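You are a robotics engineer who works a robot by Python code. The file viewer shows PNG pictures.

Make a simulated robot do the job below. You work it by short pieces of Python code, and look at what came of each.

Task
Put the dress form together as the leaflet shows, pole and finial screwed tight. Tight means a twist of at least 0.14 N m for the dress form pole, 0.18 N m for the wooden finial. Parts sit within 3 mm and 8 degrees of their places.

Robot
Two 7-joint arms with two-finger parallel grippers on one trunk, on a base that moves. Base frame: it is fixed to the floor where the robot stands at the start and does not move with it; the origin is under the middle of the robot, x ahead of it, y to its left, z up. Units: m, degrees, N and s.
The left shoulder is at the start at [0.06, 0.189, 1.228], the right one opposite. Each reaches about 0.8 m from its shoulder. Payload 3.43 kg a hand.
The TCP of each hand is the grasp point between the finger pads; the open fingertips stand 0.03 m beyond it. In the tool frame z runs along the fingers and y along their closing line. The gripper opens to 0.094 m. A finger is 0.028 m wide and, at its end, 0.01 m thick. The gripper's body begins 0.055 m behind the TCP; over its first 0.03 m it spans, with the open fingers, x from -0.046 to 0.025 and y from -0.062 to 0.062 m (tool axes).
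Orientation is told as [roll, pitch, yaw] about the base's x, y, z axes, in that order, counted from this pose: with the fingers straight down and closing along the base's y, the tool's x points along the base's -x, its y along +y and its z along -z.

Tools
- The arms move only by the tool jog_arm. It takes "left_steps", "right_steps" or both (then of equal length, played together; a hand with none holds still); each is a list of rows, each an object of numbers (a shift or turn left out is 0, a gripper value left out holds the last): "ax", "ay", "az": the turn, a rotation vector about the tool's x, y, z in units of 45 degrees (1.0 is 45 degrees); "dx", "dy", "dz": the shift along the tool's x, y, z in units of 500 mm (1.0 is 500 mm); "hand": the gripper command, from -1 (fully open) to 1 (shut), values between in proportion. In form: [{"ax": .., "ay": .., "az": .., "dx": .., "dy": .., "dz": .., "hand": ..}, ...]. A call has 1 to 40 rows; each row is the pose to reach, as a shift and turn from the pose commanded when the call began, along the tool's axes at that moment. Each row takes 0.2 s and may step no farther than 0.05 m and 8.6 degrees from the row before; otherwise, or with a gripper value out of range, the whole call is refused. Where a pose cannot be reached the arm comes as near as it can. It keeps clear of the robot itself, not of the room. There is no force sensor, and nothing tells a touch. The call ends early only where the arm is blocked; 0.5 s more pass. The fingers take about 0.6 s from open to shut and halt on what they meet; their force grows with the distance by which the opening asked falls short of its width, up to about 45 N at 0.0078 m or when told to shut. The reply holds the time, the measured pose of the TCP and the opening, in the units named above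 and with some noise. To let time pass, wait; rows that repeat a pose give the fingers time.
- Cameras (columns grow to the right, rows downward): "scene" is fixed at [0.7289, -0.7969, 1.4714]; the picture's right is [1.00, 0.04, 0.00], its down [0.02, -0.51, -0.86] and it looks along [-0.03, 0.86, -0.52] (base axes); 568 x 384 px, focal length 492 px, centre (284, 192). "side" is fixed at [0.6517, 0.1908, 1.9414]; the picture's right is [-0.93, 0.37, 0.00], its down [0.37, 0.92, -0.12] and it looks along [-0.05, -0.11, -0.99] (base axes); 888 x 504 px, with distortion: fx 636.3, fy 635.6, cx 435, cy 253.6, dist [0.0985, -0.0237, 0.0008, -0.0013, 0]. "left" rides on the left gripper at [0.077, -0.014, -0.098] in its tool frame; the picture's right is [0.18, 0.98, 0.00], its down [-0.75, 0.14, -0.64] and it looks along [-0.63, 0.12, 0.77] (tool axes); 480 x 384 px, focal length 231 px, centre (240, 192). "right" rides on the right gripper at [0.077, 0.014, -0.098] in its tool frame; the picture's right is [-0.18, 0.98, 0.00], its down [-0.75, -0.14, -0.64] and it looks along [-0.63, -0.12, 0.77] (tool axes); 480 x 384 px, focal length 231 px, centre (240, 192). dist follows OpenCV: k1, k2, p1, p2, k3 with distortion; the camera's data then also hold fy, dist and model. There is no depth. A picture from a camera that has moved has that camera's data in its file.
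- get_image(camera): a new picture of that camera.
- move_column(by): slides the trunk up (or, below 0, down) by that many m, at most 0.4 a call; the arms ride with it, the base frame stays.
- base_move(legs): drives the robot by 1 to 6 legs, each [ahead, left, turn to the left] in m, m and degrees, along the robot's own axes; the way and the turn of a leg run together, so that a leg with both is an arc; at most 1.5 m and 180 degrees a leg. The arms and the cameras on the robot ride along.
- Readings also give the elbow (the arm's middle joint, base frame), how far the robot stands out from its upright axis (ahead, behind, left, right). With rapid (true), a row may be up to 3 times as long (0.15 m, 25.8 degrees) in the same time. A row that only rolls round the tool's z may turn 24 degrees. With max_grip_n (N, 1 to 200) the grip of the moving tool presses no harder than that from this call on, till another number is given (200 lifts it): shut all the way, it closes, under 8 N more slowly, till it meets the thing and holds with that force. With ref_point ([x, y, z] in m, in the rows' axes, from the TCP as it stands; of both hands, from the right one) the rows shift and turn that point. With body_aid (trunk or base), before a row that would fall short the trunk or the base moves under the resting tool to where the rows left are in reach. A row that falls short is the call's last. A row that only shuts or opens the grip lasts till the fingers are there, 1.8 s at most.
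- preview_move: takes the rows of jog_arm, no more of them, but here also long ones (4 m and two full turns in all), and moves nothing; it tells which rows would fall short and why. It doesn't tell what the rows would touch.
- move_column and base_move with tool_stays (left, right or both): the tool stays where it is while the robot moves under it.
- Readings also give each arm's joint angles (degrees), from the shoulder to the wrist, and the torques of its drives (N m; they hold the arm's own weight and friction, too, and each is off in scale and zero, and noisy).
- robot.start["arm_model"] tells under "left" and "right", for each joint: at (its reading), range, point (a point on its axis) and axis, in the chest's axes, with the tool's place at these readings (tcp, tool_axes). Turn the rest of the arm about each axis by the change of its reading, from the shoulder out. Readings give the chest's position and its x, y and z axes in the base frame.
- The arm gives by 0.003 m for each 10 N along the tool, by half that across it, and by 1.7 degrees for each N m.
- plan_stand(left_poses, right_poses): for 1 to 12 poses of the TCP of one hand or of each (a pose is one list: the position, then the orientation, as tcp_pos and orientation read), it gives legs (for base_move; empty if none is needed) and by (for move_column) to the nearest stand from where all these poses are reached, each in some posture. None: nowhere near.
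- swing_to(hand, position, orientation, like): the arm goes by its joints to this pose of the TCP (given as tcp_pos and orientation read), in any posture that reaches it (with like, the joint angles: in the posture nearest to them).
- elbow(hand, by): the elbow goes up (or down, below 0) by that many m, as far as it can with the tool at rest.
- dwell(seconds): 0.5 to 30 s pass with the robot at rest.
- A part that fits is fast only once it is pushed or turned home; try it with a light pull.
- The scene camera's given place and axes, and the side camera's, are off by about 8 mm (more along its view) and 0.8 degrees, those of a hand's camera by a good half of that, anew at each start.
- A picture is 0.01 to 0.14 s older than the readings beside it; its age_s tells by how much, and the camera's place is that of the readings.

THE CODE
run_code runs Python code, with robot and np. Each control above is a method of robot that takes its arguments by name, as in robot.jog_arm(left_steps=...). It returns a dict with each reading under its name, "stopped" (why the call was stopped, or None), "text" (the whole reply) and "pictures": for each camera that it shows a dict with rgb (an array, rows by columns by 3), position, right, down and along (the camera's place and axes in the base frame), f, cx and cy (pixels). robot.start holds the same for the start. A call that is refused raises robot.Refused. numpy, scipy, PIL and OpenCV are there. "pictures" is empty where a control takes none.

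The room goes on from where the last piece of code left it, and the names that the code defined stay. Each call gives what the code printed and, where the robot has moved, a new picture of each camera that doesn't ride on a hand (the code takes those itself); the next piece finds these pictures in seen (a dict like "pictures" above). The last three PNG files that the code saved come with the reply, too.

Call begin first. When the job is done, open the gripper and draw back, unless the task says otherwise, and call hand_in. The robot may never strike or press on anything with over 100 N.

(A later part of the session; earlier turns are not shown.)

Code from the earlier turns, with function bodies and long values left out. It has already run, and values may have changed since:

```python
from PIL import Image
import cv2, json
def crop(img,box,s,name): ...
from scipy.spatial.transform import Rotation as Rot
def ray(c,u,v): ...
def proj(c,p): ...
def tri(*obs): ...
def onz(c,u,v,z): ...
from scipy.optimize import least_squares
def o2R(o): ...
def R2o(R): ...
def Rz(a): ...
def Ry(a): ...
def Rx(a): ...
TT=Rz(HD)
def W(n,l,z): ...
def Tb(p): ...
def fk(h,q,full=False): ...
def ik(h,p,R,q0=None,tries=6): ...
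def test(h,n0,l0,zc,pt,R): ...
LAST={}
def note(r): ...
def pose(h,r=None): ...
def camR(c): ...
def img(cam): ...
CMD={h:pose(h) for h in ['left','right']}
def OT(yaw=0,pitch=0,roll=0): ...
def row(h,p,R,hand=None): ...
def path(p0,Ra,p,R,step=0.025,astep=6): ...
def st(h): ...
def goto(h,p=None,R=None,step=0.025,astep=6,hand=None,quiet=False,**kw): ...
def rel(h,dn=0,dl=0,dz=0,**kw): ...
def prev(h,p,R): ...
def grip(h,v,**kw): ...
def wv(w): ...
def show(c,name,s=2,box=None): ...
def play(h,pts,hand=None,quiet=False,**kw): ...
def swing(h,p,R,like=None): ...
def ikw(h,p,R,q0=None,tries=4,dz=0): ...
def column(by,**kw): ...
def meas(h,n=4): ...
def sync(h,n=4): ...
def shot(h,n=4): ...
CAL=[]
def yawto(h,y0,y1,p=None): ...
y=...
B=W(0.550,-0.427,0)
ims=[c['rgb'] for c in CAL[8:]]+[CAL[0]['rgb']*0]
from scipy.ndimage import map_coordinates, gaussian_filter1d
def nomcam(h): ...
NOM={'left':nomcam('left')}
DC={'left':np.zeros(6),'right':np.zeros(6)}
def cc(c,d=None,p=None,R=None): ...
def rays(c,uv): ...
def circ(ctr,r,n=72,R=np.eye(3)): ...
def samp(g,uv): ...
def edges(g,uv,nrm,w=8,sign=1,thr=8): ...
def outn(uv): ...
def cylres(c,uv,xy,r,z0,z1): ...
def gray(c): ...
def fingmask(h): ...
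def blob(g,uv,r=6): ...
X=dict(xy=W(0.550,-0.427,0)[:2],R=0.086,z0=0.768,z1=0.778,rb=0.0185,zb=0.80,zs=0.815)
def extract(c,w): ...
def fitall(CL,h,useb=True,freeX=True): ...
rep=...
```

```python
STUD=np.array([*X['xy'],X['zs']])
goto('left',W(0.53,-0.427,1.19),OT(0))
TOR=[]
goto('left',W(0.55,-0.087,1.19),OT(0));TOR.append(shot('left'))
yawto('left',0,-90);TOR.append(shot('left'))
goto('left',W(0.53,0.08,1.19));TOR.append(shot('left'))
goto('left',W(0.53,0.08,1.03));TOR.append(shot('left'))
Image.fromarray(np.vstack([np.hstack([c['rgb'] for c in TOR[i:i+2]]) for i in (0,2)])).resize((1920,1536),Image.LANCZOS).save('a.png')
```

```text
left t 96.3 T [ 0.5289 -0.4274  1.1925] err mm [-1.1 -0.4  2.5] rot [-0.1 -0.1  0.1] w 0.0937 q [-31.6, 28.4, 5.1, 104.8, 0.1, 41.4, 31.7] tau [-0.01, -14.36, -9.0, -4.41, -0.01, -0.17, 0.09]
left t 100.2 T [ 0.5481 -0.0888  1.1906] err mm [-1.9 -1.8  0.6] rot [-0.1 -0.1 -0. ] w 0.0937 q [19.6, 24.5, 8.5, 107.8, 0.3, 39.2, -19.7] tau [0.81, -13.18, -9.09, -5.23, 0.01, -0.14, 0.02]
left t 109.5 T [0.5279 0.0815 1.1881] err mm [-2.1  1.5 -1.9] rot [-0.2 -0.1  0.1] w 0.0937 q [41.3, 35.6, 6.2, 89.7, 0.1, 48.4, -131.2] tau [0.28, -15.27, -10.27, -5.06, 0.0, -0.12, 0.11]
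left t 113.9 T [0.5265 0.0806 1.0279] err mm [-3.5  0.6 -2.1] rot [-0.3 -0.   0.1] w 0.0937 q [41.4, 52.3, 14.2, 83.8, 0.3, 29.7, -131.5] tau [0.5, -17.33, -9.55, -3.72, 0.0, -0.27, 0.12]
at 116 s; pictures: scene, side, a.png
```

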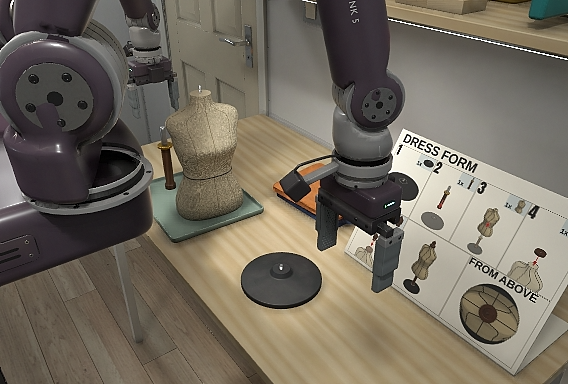

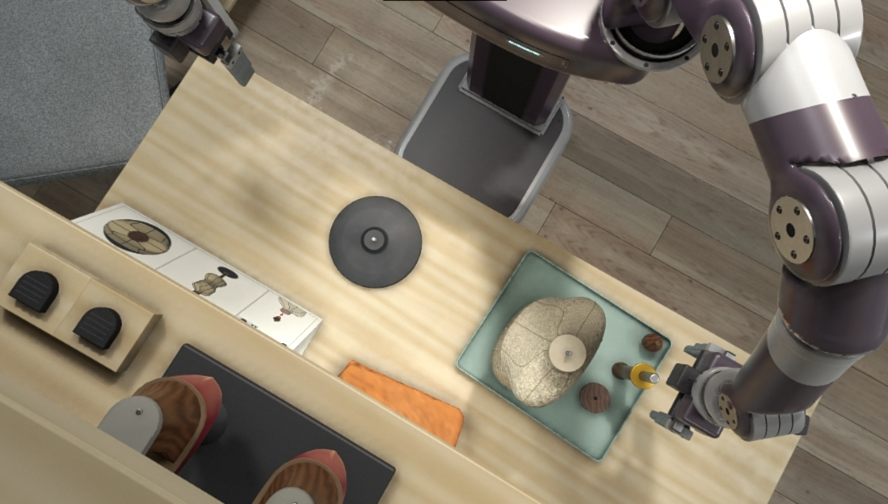

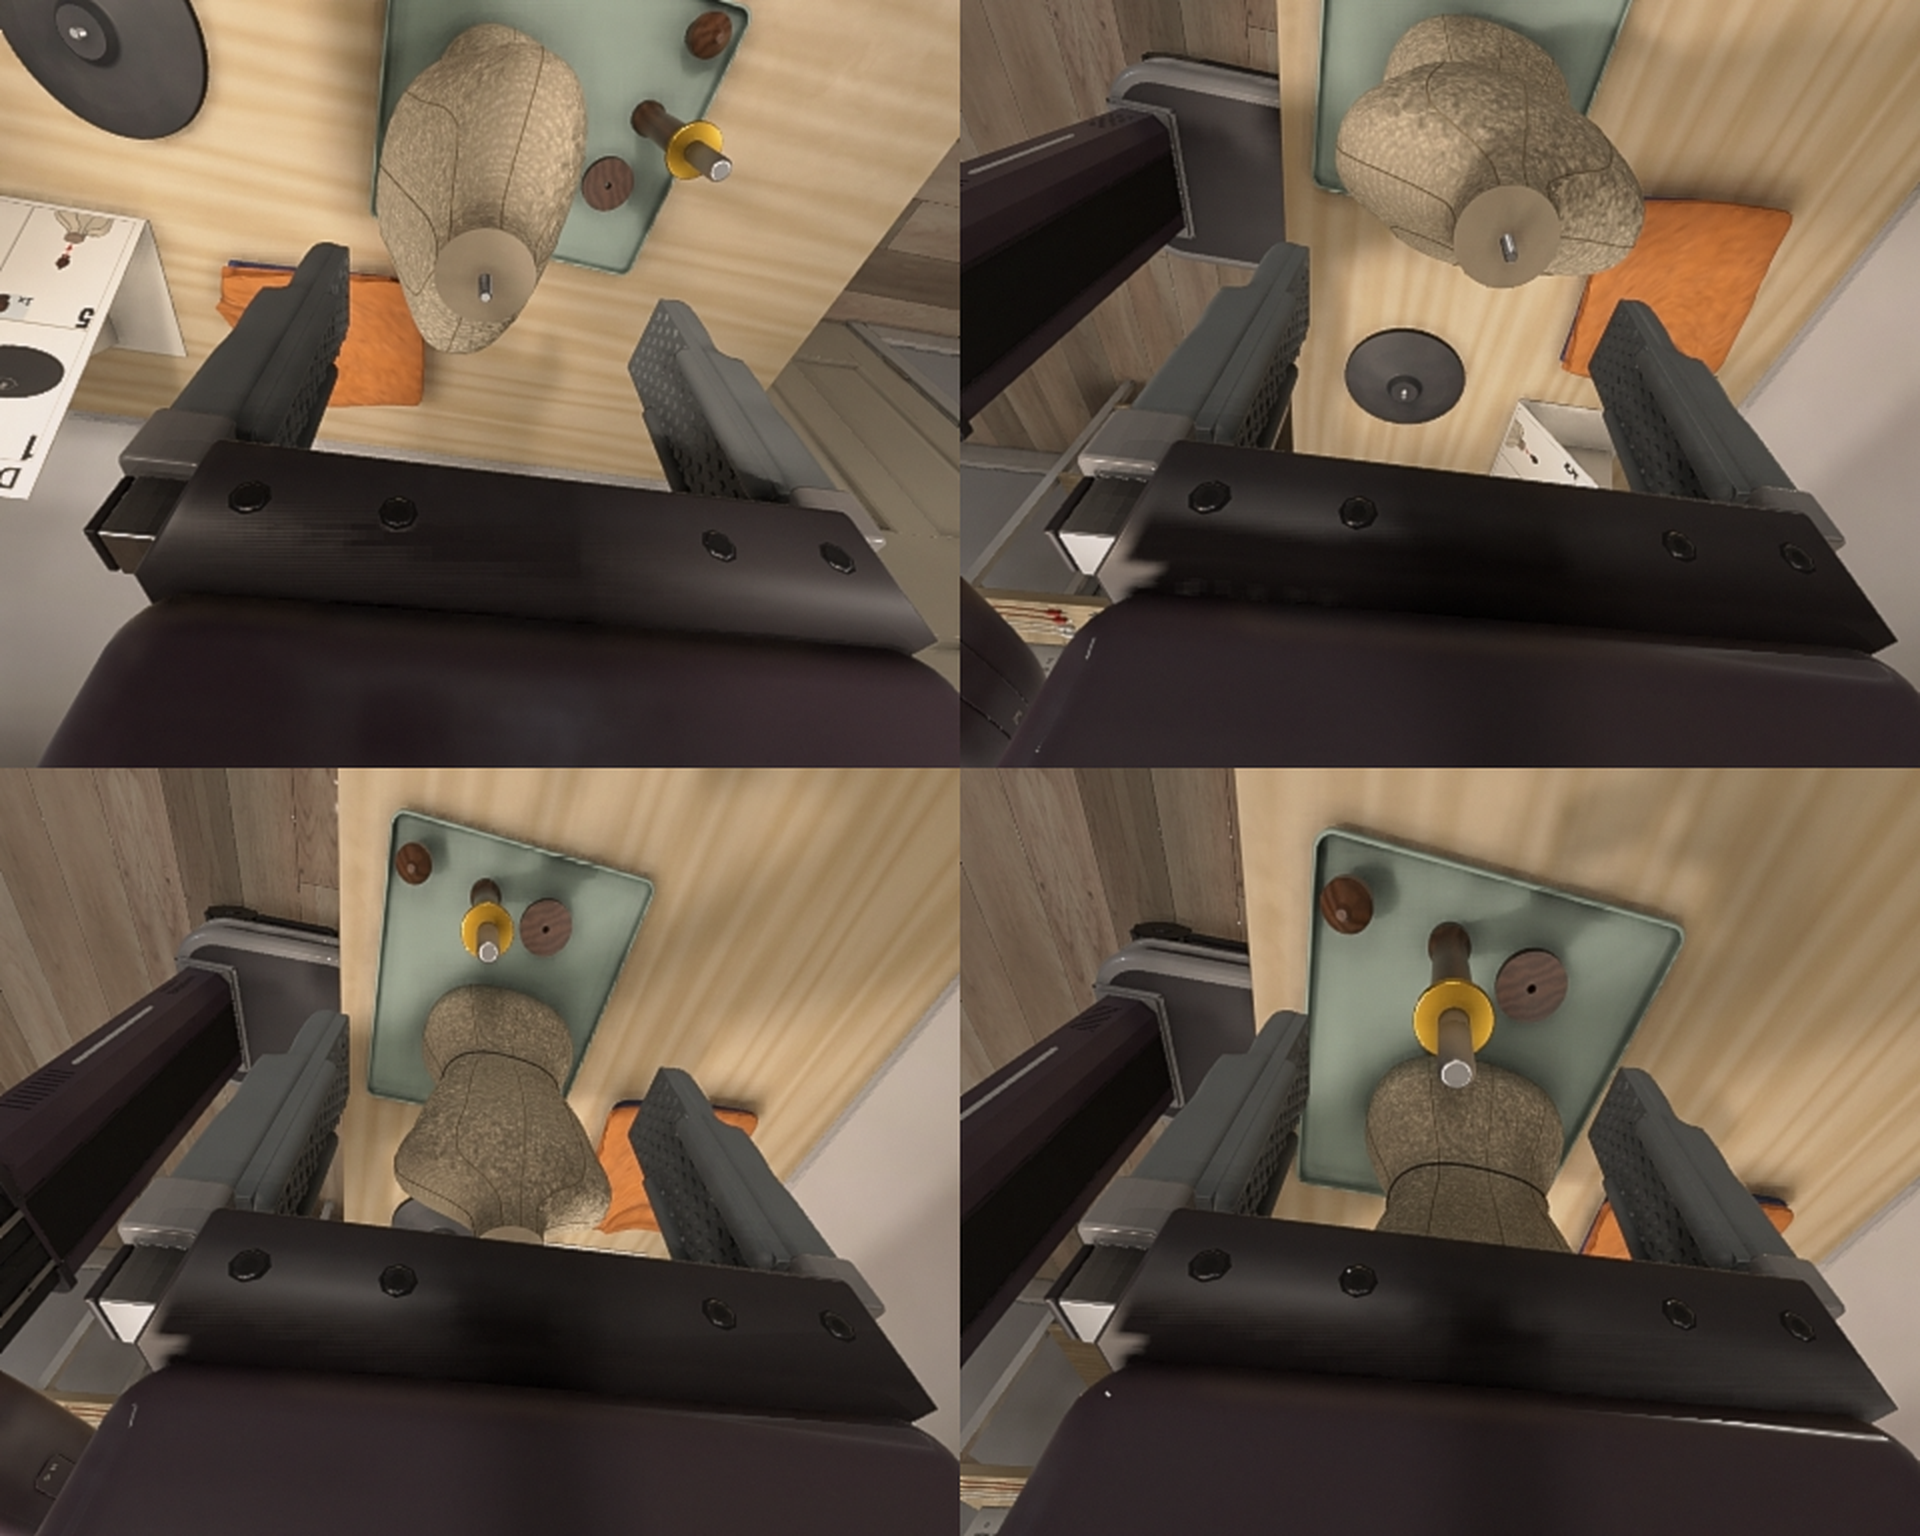

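```python
K=[cc(c) for c in TOR]
def T3(name,*obs):
    p,e=tri(*obs);print(name,Tb(p),e);return p
def q(i,x,y): return (K[i],(x-960*(i%2))/2,(y-768*(i//2))/2)
POLE=T3('poletop',q(0,720.5,169),q(2,488.5,952),q(3,1456.5,1074))
T3('cap',q(0,608.5,185),q(2,545.5,929),q(3,1531.5,988.5))
T3('fintop',q(0,717,39),q(2,412,868),q(3,1342,914))
T3('neckstud',q(0,486,297),q(1,1511.5,257))
T3('neck',q(0,485.5,277),q(1,1507,238))
T3('stud',q(0,77,33),q(1,1403.5,393.5));print(Tb(STUD))
goto('left',W(0.528,0.068,1.03));yawto('left',-90,0);TOR.append(shot('left'));K.append(cc(TOR[-1]));st('left')
show(TOR[-1],'a.png',4,(120,0,400,230))
show(TOR[3],'b.png',6,(160,30,330,180))
```

```text
poletop [0.5304 0.062  0.9635] [0.0004, 0.001, 0.0009]
cap [0.5937 0.0451 0.7941] [0.0005, 0.0013, 0.0009]
fintop [0.4628 0.0793 0.8311] [0.0013, 0.0013, 0.0009]
neckstud [ 0.5714 -0.0885  1.1108] [0.0001, 0.0001]
neck [ 0.5717 -0.0886  1.0911] [0.0, 0.0]
stud [ 0.5523 -0.4334  0.8115] [0.0024, 0.0024]
[ 0.5522 -0.4299  0.8207]
left t 117.2 T [0.5279 0.0687 1.0292] err mm [-0.1  0.7 -0.8] rot [-0.1 -0.1  0.1] w 0.0937 q [40.2, 50.9, 15.1, 85.8, 0.2, 28.1, -130.2] tau [0.76, -16.3, -9.84, -4.41, 0.1, -0.14, 0.05]
left t 121.3 T [0.5287 0.0676 1.0297] err mm [ 0.7 -0.4 -0.3] rot [-0.   0.1  0.1] w 0.0937 q [39.9, 50.2, 16.1, 85.1, 0.0, 28.6, -39.8] tau [0.28, -16.75, -9.53, -3.96, 0.05, -0.15, 0.07]
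at 121 s; pictures: scene, side, a.png, b.png
```

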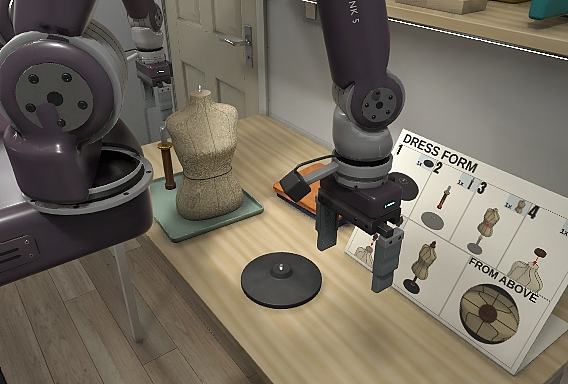

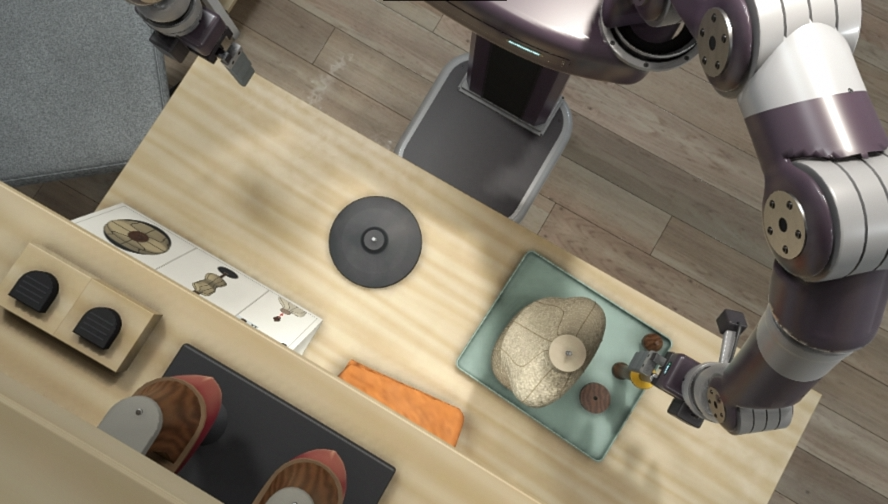

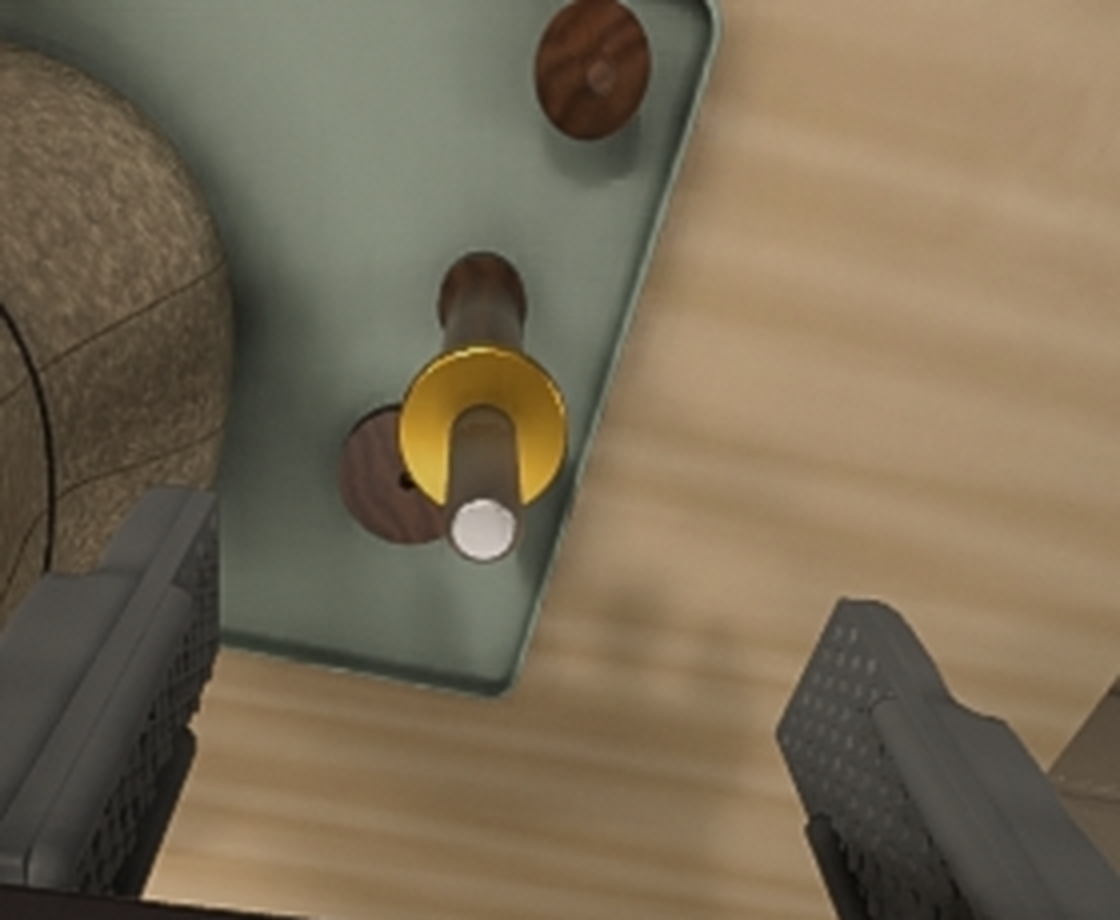

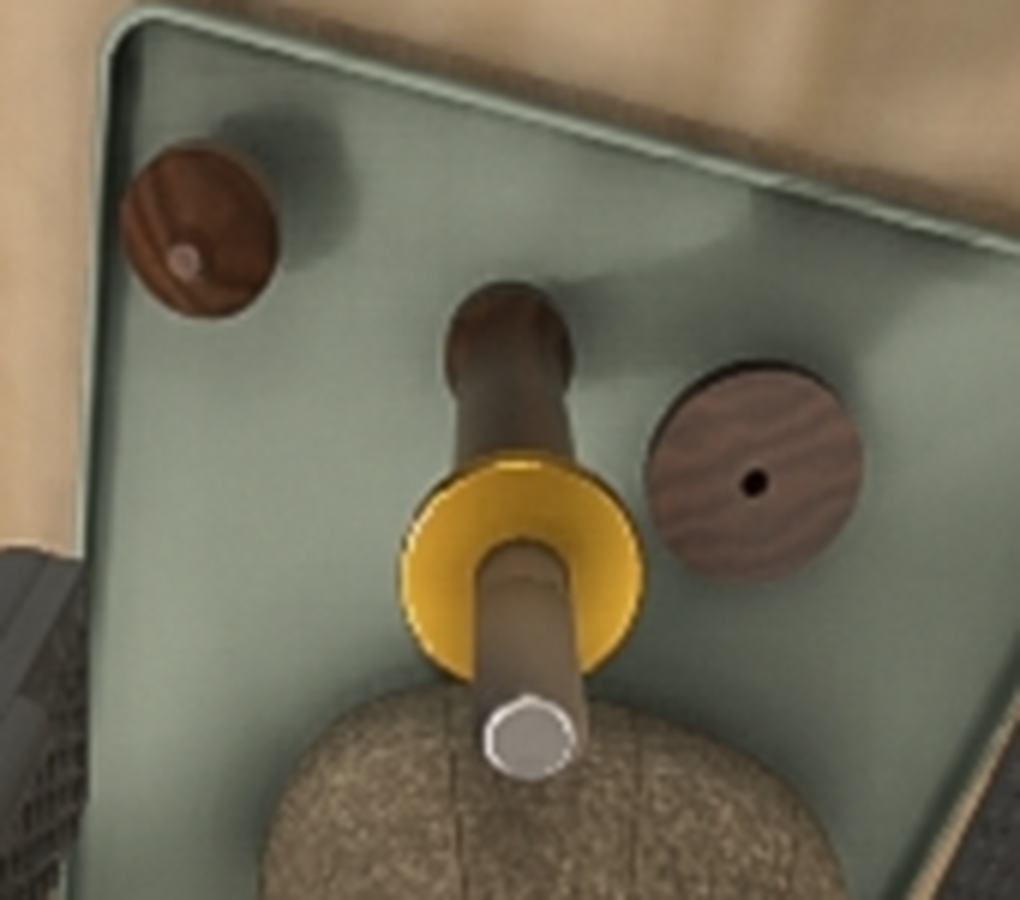

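```python
POLE=T3('poletop',(K[4],120+483.5/4,528/4),(K[3],160+529/6,30+738/6))
POLE=T3('poletop',(K[4],120+483.5/4,528/4),(K[3],160+529/6,30+738/6),q(0,720.5,169),q(2,488.5,952))
def yel(c):
    a=c['rgb'].astype(float);return (a[...,0]+a[...,1])/2-a[...,2]
def fitcyl(KS,gf,xy,r,z0,z1,sign=-1,w=(5,3),thr=6,free='xyrz',n=48,ret=False):
    x=np.array([*xy,r,z0]);dz=z1-z0
    for ww in w:
        E=[]
        for k in KS:
            uv=proj(k,circ([x[0],x[1],x[3]+dz/2],x[2],n));E.append(edges(gf(k),uv,outn(uv),ww,sign,thr))
        x0=x.copy();wt=np.array([0 if a in free else 1e5 for a in 'xyrz'])
        f=lambda v:np.concatenate([cylres(k,e,v[:2],v[2],v[3],v[3]+dz) for k,e in zip(KS,E)]+[(v-x0)*wt])
        rr=least_squares(f,x,loss='cauchy',f_scale=0.5,x_scale=0.001);x=rr.x
    print('cyl',Tb([x[0],x[1],x[3]]),'r',round(x[2],4),'n',[len(e) for e in E],'med',round(float(np.median(np.abs(rr.fun))),2))
    return (x,E) if ret else x
x=fitcyl([K[0],K[2],K[3],K[4]],yel,POLE[:2],0.02,0.908,0.912)
capx=fitcyl([K[0],K[2],K[3]],lambda k:k['rgb'][...,1].astype(float),W(.5937,.0451,0)[:2],0.026,0.786,0.794,sign=1)
finx=fitcyl([K[0],K[2],K[3],K[4]],lambda k:k['rgb'][...,1].astype(float),W(.4628,.0793,0)[:2],0.016,0.808,0.812,sign=1)
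footx=fitcyl([K[0],K[2],K[3],K[4]],lambda k:k['rgb'][...,1].astype(float),POLE[:2],0.015,0.785,0.795,sign=1,free='xyr')
for k in (K[3],K[4]):
    print(np.linalg.norm(k['position']-POLE))
```

```text
poletop [0.5304 0.0618 0.9645] [0.0003, 0.0003]
poletop [0.5304 0.062  0.9636] [0.0001, 0.0009, 0.0004, 0.001]
cyl [0.5306 0.0617 0.9121] r 0.0192 n [41, 41, 41, 40] med 0.17
cyl [0.5944 0.0449 0.7856] r 0.026 n [48, 47, 38] med 0.24
cyl [0.4628 0.0793 0.8124] r 0.0156 n [48, 45, 43, 36] med 0.19
cyl [0.5305 0.0614 0.785 ] r 0.0146 n [38, 33, 37, 44] med 0.22
0.18905452963279118
0.1816061044741691
at 121 s; pictures: none, as the robot has not moved
```

```python
def fine(h,p,R,tol=0.0004,it=4,n=3):
    p=np.array(p)
    for i in range(it):
        pm,Rm=sync(h,n);e=np.linalg.norm(pm-p);a=np.degrees(np.linalg.norm(Rot.from_matrix(Rm@R.T).as_rotvec()))
        if e<tol and a<0.15:break
        if i<it-1: goto(h,p,R,step=0.01,quiet=True)
    print('fine',h,i,'err',np.round(Tb(pm-p)*1000,2),np.round(np.degrees(TT.T@Rot.from_matrix(Rm@R.T).as_rotvec()),2))
    return pm,Rm
PXY=W(0.5305,0.0617,0)
yawto('left',0,-90)
grip('left',wv(0.05))
fine('left',PXY+[0,0,1.01],OT(-90))
goto('left',PXY+[0,0,0.951],step=0.01)
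fine('left',PXY+[0,0,0.951],OT(-90))
c=shot('left');k=cc(c);print(proj(k,[[*PXY[:2],0.964],[*PXY[:2],0.915]]))
show(c,'a.png',4,(120,40,400,280));TAU0=LAST['tau']['left'];print(TAU0)
```

```text
left t 123.7 T [0.5296 0.0661 1.0303] err mm [ 1.6 -1.9  0.3] rot [-0.1  0.1 -0. ] w 0.0503 q [39.8, 49.6, 17.4, 84.3, 0.1, 28.7, -129.7] tau [0.55, -16.75, -9.58, -3.68, 0.02, -0.2, 0.07]
fine left 3 err [ 1.1   2.23 -0.4 ] [ 0.  -0.1  0.1]
left t 135.6 T [0.5286 0.0636 0.9501] err mm [-1.9  1.9 -0.9] rot [-0.1 -0.   0. ] w 0.0503 q [39.6, 61.3, 19.2, 76.6, 0.8, 23.0, -130.1] tau [0.5, -17.73, -9.0, -3.05, 0.07, -0.3, 0.03]
fine left 3 err [ 1.79  0.68 -0.07] [-0.3  0.  -0.4]
[[248.4795 201.0194]
 [246.7673 151.0863]]
[  0.63   -17.32    -9.385   -3.415    0.0225  -0.19     0.08  ]
at 148 s; pictures: scene, side, a.png
```

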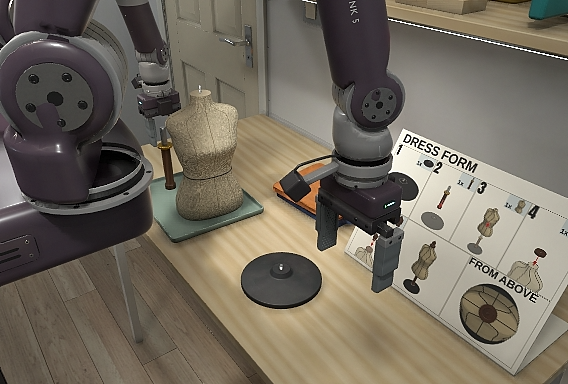

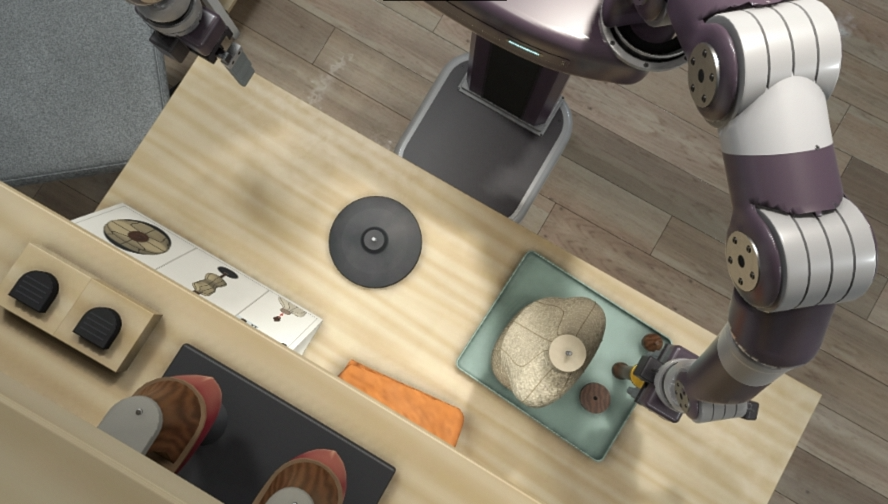

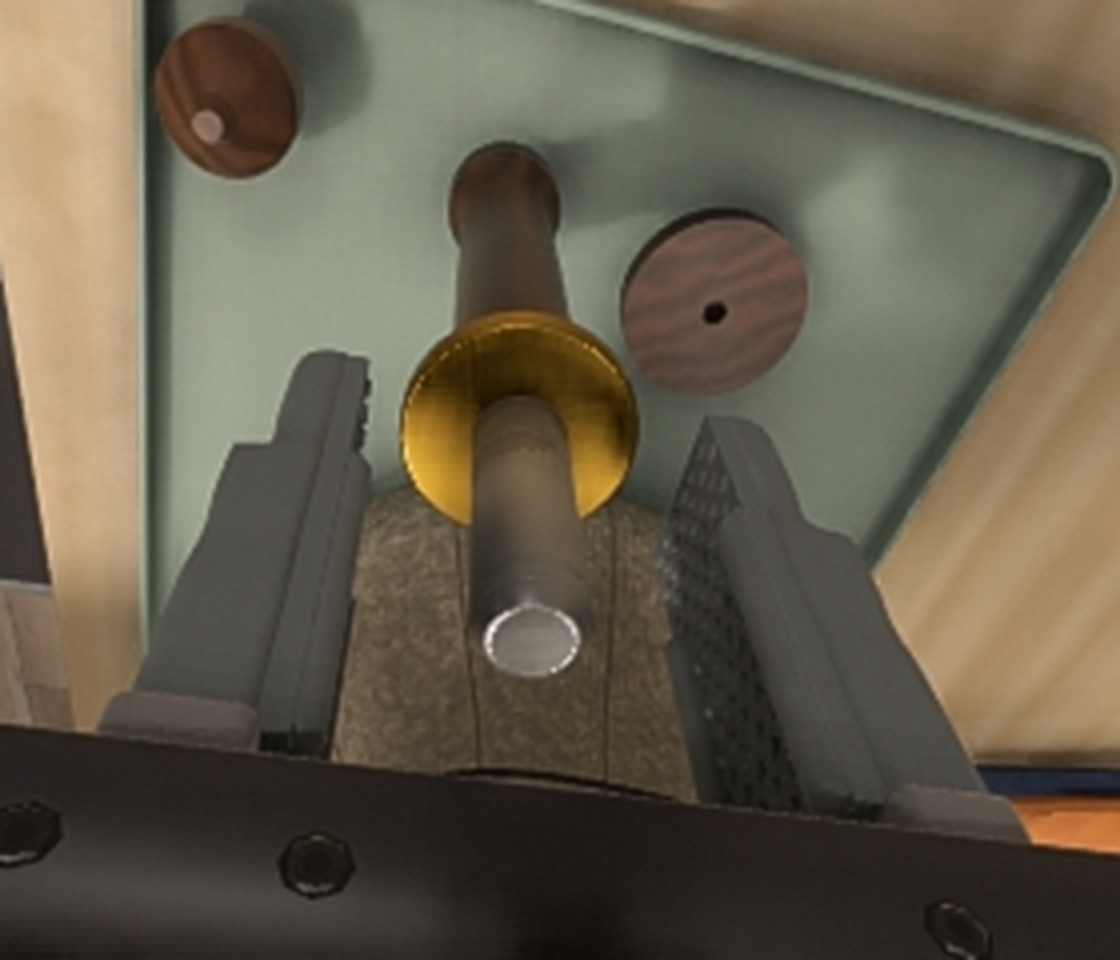

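```python
def collar_in_tool(c,guess=None):
    k=cc(c);
    g=PXY[:2] if guess is None else guess
    import io,contextlib
    with contextlib.redirect_stdout(io.StringIO()):
        x=fitcyl([k],yel,g,0.0192,0.9121,0.9161,w=(6,3),free='xy')
    return x
def probe(tag):
    c=shot('left',2);x=collar_in_tool(c);true=c['p']-np.r_[x[:2]-PXY[:2],0]
    pc=c['position']-c['R']@NOM['left'][0]
    print(tag,LAST['r']['t'],'read',np.round(Tb(c['p']-PXY)*1000,1),'img',np.round(Tb(true-PXY)[:2]*1000,1),'campos',np.round(Tb(pc-PXY)*1000,1),'ori',np.round(R2o(c['R']),2),'chest',LAST['r']['chest position'],LAST['q']['left'])
for i in range(4): probe('rest');robot.dwell(seconds=3)
for d in [(0,0),(0,0),(.001,0),(-.001,0),(0,.001),(0,-.001),(.003,0),(-.003,0),(0,.003),(0,-.003)]:
    rel('left',d[0],d[1],quiet=True);probe(str(d))
```

```text
rest 149.7 read [  1.8   0.7 950.9] img [ 0.2 -1.2] campos [ -0.1  -0.6 950.7] ori [ -0.   -0.3 -52.5] chest [0.3509, -0.2384, 1.3239] [  39.2   61.5   19.    76.3    0.7   23.2 -130.2]
rest 154.3 read [  1.8   0.7 951. ] img [ 0.2 -1.2] campos [ -0.1  -0.6 950.7] ori [ -0.   -0.3 -52.5] chest [0.3509, -0.2384, 1.3239] [  39.2   61.5   19.    76.3    0.7   23.2 -130.2]
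rest 158.8 read [  1.8   0.7 951. ] img [ 0.2 -1.2] campos [ -0.1  -0.6 950.7] ori [ -0.   -0.3 -52.5] chest [0.3509, -0.2384, 1.3239] [  39.2   61.5   19.    76.3    0.7   23.2 -130.2]
rest 163.3 read [  1.8   0.7 951. ] img [ 0.2 -1.1] campos [ -0.1  -0.6 950.7] ori [ -0.   -0.3 -52.5] chest [0.3509, -0.2384, 1.3239] [  39.2   61.5   19.    76.3    0.7   23.2 -130.2]
(0, 0) 168.1 read [  1.8   0.7 950.9] img [ 0.2 -1.2] campos [ -0.1  -0.6 950.7] ori [ -0.   -0.3 -52.5] chest [0.3509, -0.2384, 1.3239] [  39.2   61.5   19.    76.3    0.7   23.2 -130.2]
(0, 0) 169.9 read [  1.8   0.7 950.9] img [ 0.2 -1.2] campos [ -0.1  -0.6 950.7] ori [ -0.   -0.3 -52.5] chest [0.3509, -0.2384, 1.3239] [  39.2   61.5   19.    76.3    0.7   23.2 -130.2]
(0.001, 0) 171.8 read [  2.2   0.4 950.9] img [ 0.6 -1.4] campos [  0.3  -0.9 950.6] ori [ -0.   -0.3 -52.5] chest [0.3509, -0.2384, 1.3239] [  39.2   61.5   19.    76.3    0.7   23.2 -130.1]
(-0.001, 0) 173.8 read [ -0.4  -1.2 950.7] img [-0.4 -2. ] campos [  0.1  -1.  950.4] ori [ -0.   -0.3 -52.5] chest [0.3509, -0.2384, 1.3239] [  39.2   61.3   19.2   76.5    0.7   23.  -130.1]
(0, 0.001) 175.6 read [ -0.4  -1.2 950.7] img [-0.4 -2. ] campos [  0.   -0.9 950.4] ori [ -0.   -0.3 -52.5] chest [0.3509, -0.2384, 1.3239] [  39.2   61.3   19.2   76.5    0.7   23.  -130.1]
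(0, -0.001) 177.6 read [ -0.1  -1.4 950.6] img [-0.  -2.3] campos [  0.4  -1.2 950.3] ori [ -0.   -0.3 -52.5] chest [0.3509, -0.2384, 1.3239] [  39.1   61.4   19.1   76.5    0.7   23.  -130.1]
(0.003, 0) 179.5 read [  2.8  -3.2 950.4] img [ 3.4 -4.1] campos [  3.2  -2.8 951.5] ori [  0.1  -0.3 -52.6] chest [0.351, -0.2384, 1.3239] [  38.7   61.5   18.9   76.1    0.7   23.4 -129.7]
(-0.003, 0) 181.6 read [  0.6  -2.3 951.7] img [ 0.3 -3.2] campos [  0.9  -1.5 951.3] ori [  0.1  -0.3 -52.6] chest [0.351, -0.2384, 1.3239] [  39.    61.2   19.2   76.6    0.7   23.  -129.9]
(0, 0.003) 183.6 read [  0.2   0.3 951.9] img [0.  0.2] campos [ -0.1   1.3 952.3] ori [  0.2  -0.3 -52.5] chest [0.3509, -0.2384, 1.3239] [  39.4   61.4   19.    76.2    0.7   23.5 -130.3]
(0, -0.003) 185.8 read [ -0.8  -2.4 952.6] img [-1.  -3.8] campos [ -2.1  -2.2 952.8] ori [  0.2  -0.3 -52.5] chest [0.3509, -0.2384, 1.3239] [  39.1   60.7   19.4   77.1    0.7   22.9 -130. ]
at 186 s; pictures: scene, side
```

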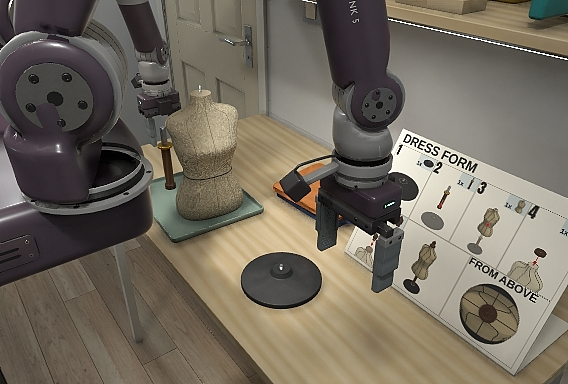

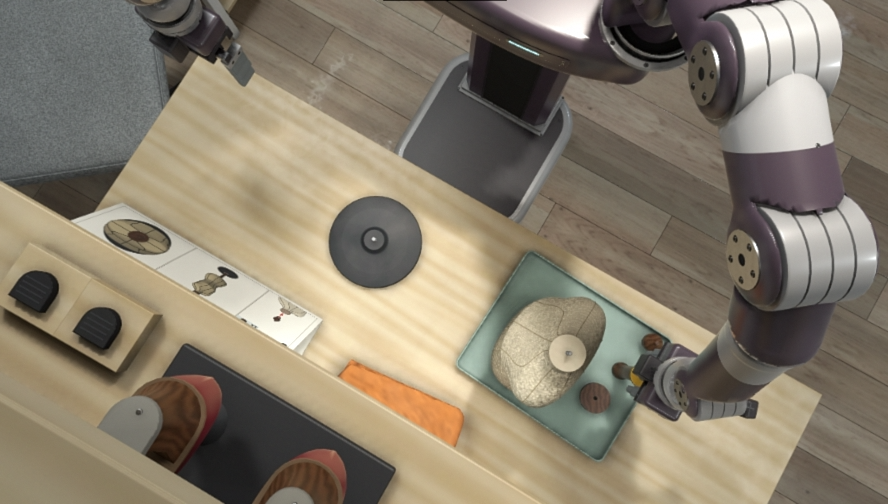

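```python
import io,contextlib
def shot(h,n=0):
    r=note(robot.dwell(seconds=0.5));p,R=pose(h);c=img(h);c['h']=h;c['pr']=p;c['Rr']=R
    if h in NOM:
        R2=camR(c)@NOM[h][1].T;R=Rot.from_matrix([R,R2]).mean().as_matrix()
        p=(p+c['position']-R2@NOM[h][0])/2
    c['p']=p;c['R']=R;return c
def mv(h,d,**kw): return goto(h,CMD[h][0]+np.array(d),quiet=True,**kw)
for i in range(6):
    c=shot('left');x=collar_in_tool(c);e=np.r_[x[:2]-c['p'][:2],0];print(np.round(Tb(e)*1000,2),Tb(c['p']),R2o(c['R']))
    if np.abs(Tb(e)).max()<0.0004:break
    mv('left',e*0.8)
```

```text
[0.98 3.81 0.  ] [0.529  0.0595 0.9526] [  0.1846  -0.2469 -52.5052]
[0.44 0.6  0.  ] [0.5304 0.0629 0.9525] [  0.1455  -0.2756 -52.4391]
[-0.45 -0.19  0.  ] [0.5322 0.0626 0.9529] [  0.1464  -0.2436 -52.4498]
[-0.44 -0.22  0.  ] [0.5322 0.0625 0.9529] [  0.1457  -0.2445 -52.4515]
[-0.02 -0.5   0.  ] [0.5312 0.0638 0.9518] [  0.1518  -0.277  -52.469 ]
[-0.02 -0.52  0.  ] [0.5312 0.0638 0.9518] [  0.1524  -0.2777 -52.4712]
at 191 s; pictures: scene, side
```

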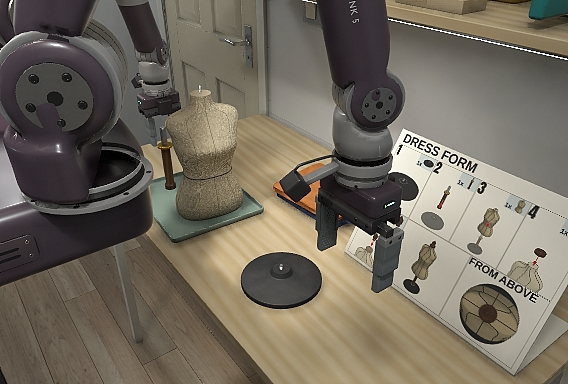

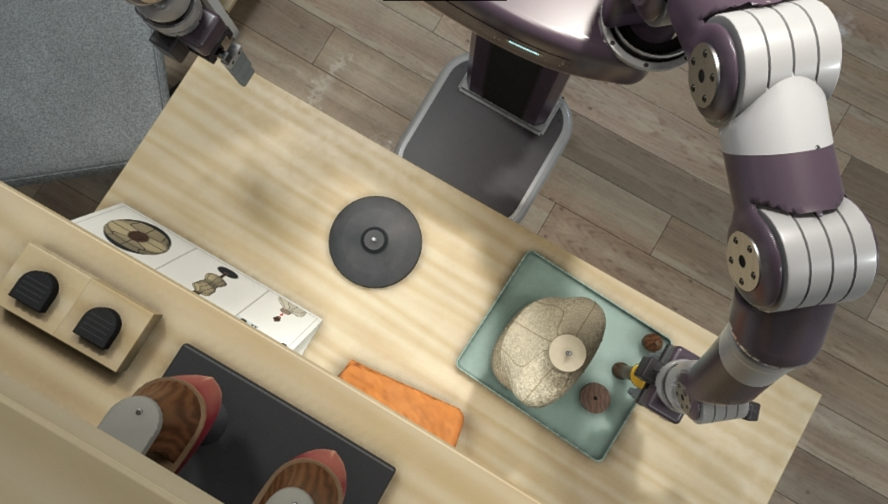

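```python
cpre=c
grip('left',wv(0.022))
grip('left',1,max_grip_n=15)
grip('left',1,max_grip_n=200)
c1=shot('left');x=collar_in_tool(c1);print(Tb(np.r_[x[:2]-c1['p'][:2],0])*1000)
rel('left',dz=0.05,step=0.01)
c2=shot('left')
Image.fromarray(np.hstack([c['rgb'][40:280,160:340] for c in (cpre,c1,c2)])).resize((540*3,720),Image.LANCZOS).save('a.png')
```

```text
left t 191.9 T [0.5322 0.0628 0.9509] err mm [-0.4 -2.  -0. ] rot [-0.  -0.1  0. ] w 0.022 q [39.2, 61.6, 18.9, 75.9, 0.6, 23.7, -130.1] tau [0.53, -17.06, -9.41, -3.47, 0.05, -0.19, 0.04]
left t 192.9 T [0.5321 0.0629 0.9508] err mm [-0.6 -1.8 -0.1] rot [ 0.   0.2 -0. ] w 0.0157 q [39.2, 61.7, 18.8, 75.7, 0.2, 24.0, -129.7] tau [-0.06, -17.45, -9.14, -3.54, 0.06, -0.21, 0.09]
left t 193.3 T [0.5324 0.0628 0.9508] err mm [-0.3 -1.9 -0.1] rot [0.1 0.3 0.1] w 0.0151 q [39.1, 61.8, 18.8, 75.7, -0.1, 24.2, -129.3] tau [0.32, -16.92, -9.6, -3.39, -0.04, -0.11, 0.08]
[-0.4977  0.1292  0.    ]
left t 195.2 T [0.5302 0.0634 1.0027] err mm [-2.5 -1.4  1.8] rot [ 0.2  0.4 -0. ] w 0.015 q [39.3, 53.4, 18.6, 81.2, 0.2, 27.2, -129.8] tau [1.18, -17.57, -10.03, -3.63, 0.1, -0.09, 0.07]
at 196 s; pictures: scene, side, a.png
```

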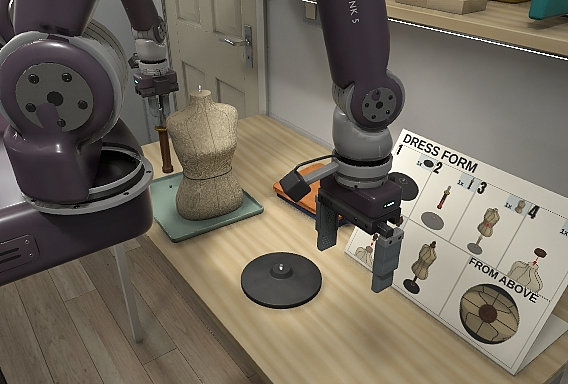

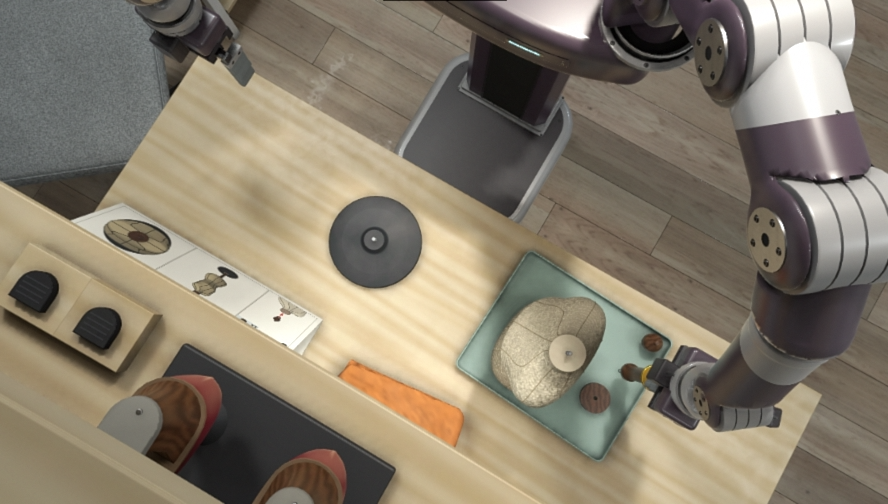

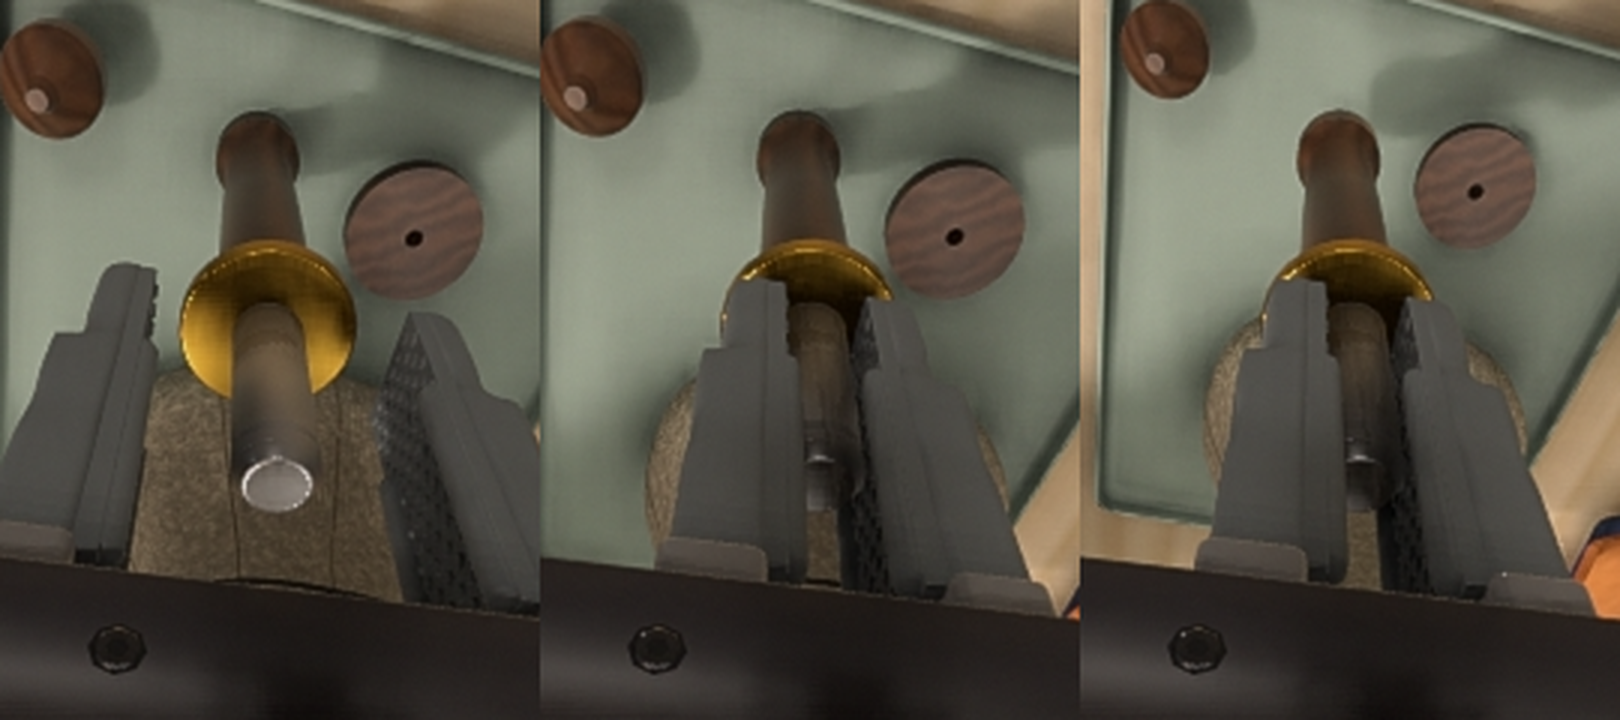

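```python
goto('left',W(0.53,0.062,1.17))
goto('left',W(0.43,0.03,1.17))
goto('left',W(0.44,-0.15,1.17))
for yaw,pitch,d,z in [(0,0,0,0.95),(30,50,0.06,0.88),(90,50,0.06,0.88),(60,50,0.06,0.88),(60,70,0.06,0.88),(90,70,0.06,0.88),(0,60,0.06,0.88)]:
    p=np.array([*STUD[:2],z])-d*TT@Rz(yaw)@[1,0,0]
    print(yaw,pitch,ikw('right',p,OT(yaw,pitch),tries=6))
```

```text
left t 197.6 T [0.5286 0.0614 1.172 ] err mm [-1.4 -0.6  2. ] rot [-0.2  0.4 -0. ] w 0.015 q [39.2, 32.6, 12.7, 89.7, 0.1, 45.4, -129.6] tau [0.5, -15.16, -10.54, -5.23, 0.01, -0.21, 0.12]
left t 199.1 T [0.4286 0.0266 1.1714] err mm [-1.4 -3.4  1.4] rot [ 0.   0.3 -0. ] w 0.015 q [45.6, 16.1, 19.9, 110.8, 0.0, 33.6, -135.9] tau [1.18, -12.57, -9.19, -4.13, -0.11, -0.13, 0.04]
left t 201.7 T [ 0.4378 -0.1525  1.1726] err mm [-2.2 -2.5  2.6] rot [ 0.   0.3 -0. ] w 0.015 q [14.7, 2.8, 24.5, 127.3, 0.6, 25.7, -105.5] tau [1.12, -8.11, -7.9, -4.0, 0.04, -0.08, 0.1]
0 0 (0.0, array([-24.3,  53.3,  29.3,  81.1,  -0.1,  16.4,  24.3]))
30 50 (0.0, array([-17.5,  68.8,  51.3,  85.1, -10. , -74.7,  -5.5]))
90 50 (0.0, array([   8.3,   78.3,   29.1,   64.9, -104.6,  -51.5,    9.8]))
60 50 (0.0, array([  5.4,  70.9,  41.4,  80.8, -56.8, -56.3, -14.3]))
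60 70 (0.0, array([ 13. ,  85.2,  37.7,  70.4, -69. , -74.3, -13.3]))
90 70 (0.0, array([  13.7,   94.8,   22.2,   51. , -107.7,  -73.2,   12.2]))
0 60 (0.0, array([-52.4,  73. ,  52.4,  73.4,  46. , -72.4,  15.5]))
at 202 s; pictures: scene, side
```

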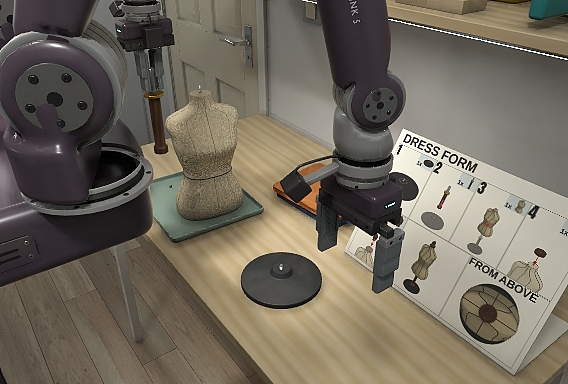

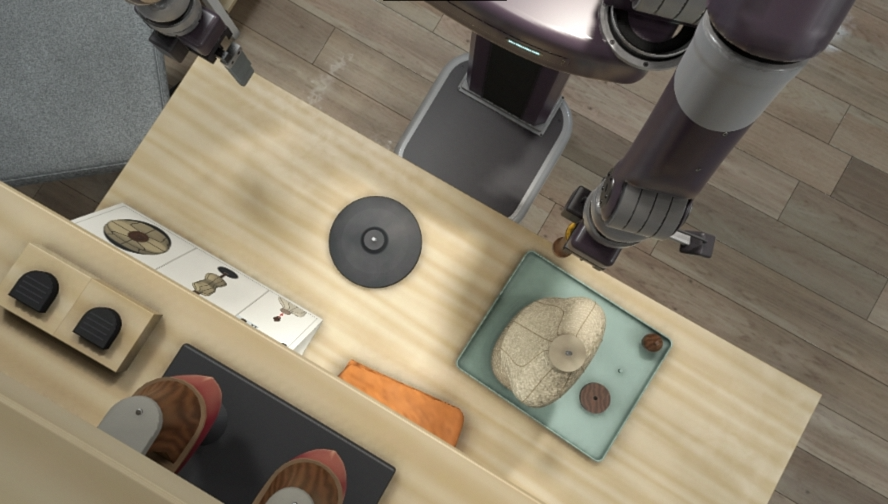

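```python
CALR=[]
sync('right',1)
S0=np.array([*STUD[:2],0])
goto('right',S0+[0,0,1.02],OT(0));CALR.append(shot('right'))
yawto('right',0,-90);CALR.append(shot('right'))
goto('right',S0+[0,0,0.90]);CALR.append(shot('right'))
y=-90
for y1 in [0,90,180]:
    yawto('right',y,y1);y=y1;CALR.append(shot('right'))
goto('right',S0+[0,0,1.0]);CALR.append(shot('right'))
yawto('right',180,90);CALR.append(shot('right'))
yawto('right',90,0)
for dn,dl,z in [(0.06,0,0.95),(0,-0.11,0.98),(0.03,0.08,0.98),(-0.06,-0.03,0.98)]:
    goto('right',S0+W(dn,dl,z),OT(0));CALR.append(shot('right'))
Image.fromarray(np.vstack([np.hstack([c['rgb'] for c in CALR[i:i+4]]) for i in (0,4,8)])).save('a.png')
```

```text
right t 205.8 T [ 0.5533 -0.426   1.0223] err mm [1.1 3.9 2.3] rot [-0.3  0.1  0. ] w 0.0943 q [-24.8, 39.7, 32.3, 85.0, -0.5, 23.1, 25.3] tau [0.6, -14.04, -8.24, -2.35, 0.09, -0.07, -0.06]
right t 210.5 T [ 0.5533 -0.4292  0.9021] err mm [1.1 0.7 2.1] rot [ 0.1 -0.1  0.1] w 0.0943 q [-24.4, 59.7, 33.8, 71.1, 0.2, 15.2, 114.0] tau [0.1, -14.31, -8.06, -2.37, 0.07, 0.06, -0.06]
right t 219.4 T [ 0.5491 -0.4262  1.0004] err mm [-3.1  3.7  0.4] rot [ 0.3 -0.1  0. ] w 0.0943 q [-24.7, 41.3, 35.3, 82.4, 0.6, 20.6, -156.0] tau [-0.07, -13.37, -8.73, -2.75, 0.11, 0.05, -0.06]
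right t 225.0 T [ 0.6119 -0.4248  0.9504] err mm [-0.3  5.1  0.4] rot [ 0.2  0.2 -0. ] w 0.0943 q [-21.5, 58.9, 28.2, 64.9, 0.4, 27.9, 21.0] tau [-0.01, -15.9, -8.83, -2.9, -0.06, -0.08, -0.03]
right t 227.2 T [ 0.5523 -0.5387  0.9776] err mm [ 0.1  1.2 -2.4] rot [ 0.2 -0.1  0.1] w 0.0943 q [-8.5, 40.8, 39.3, 85.5, 1.2, 14.2, 7.3] tau [-0.54, -12.56, -8.11, -2.09, -0.02, 0.11, -0.04]
right t 229.9 T [ 0.5818 -0.3494  0.9794] err mm [-0.4  0.5 -0.6] rot [0.1 0.  0.1] w 0.0943 q [-31.8, 55.4, 27.3, 66.2, 0.2, 30.9, 31.5] tau [0.59, -16.07, -9.03, -3.12, 0.1, -0.07, -0.06]
right t 232.0 T [ 0.4908 -0.4562  0.9791] err mm [-1.4  3.7 -0.9] rot [ 0.3 -0.1  0.1] w 0.0943 q [-24.2, 36.3, 43.4, 91.7, 1.7, 8.3, 22.4] tau [0.58, -12.58, -7.83, -1.13, 0.0, 0.08, 0.02]
at 232 s; pictures: scene, side, a.png
```

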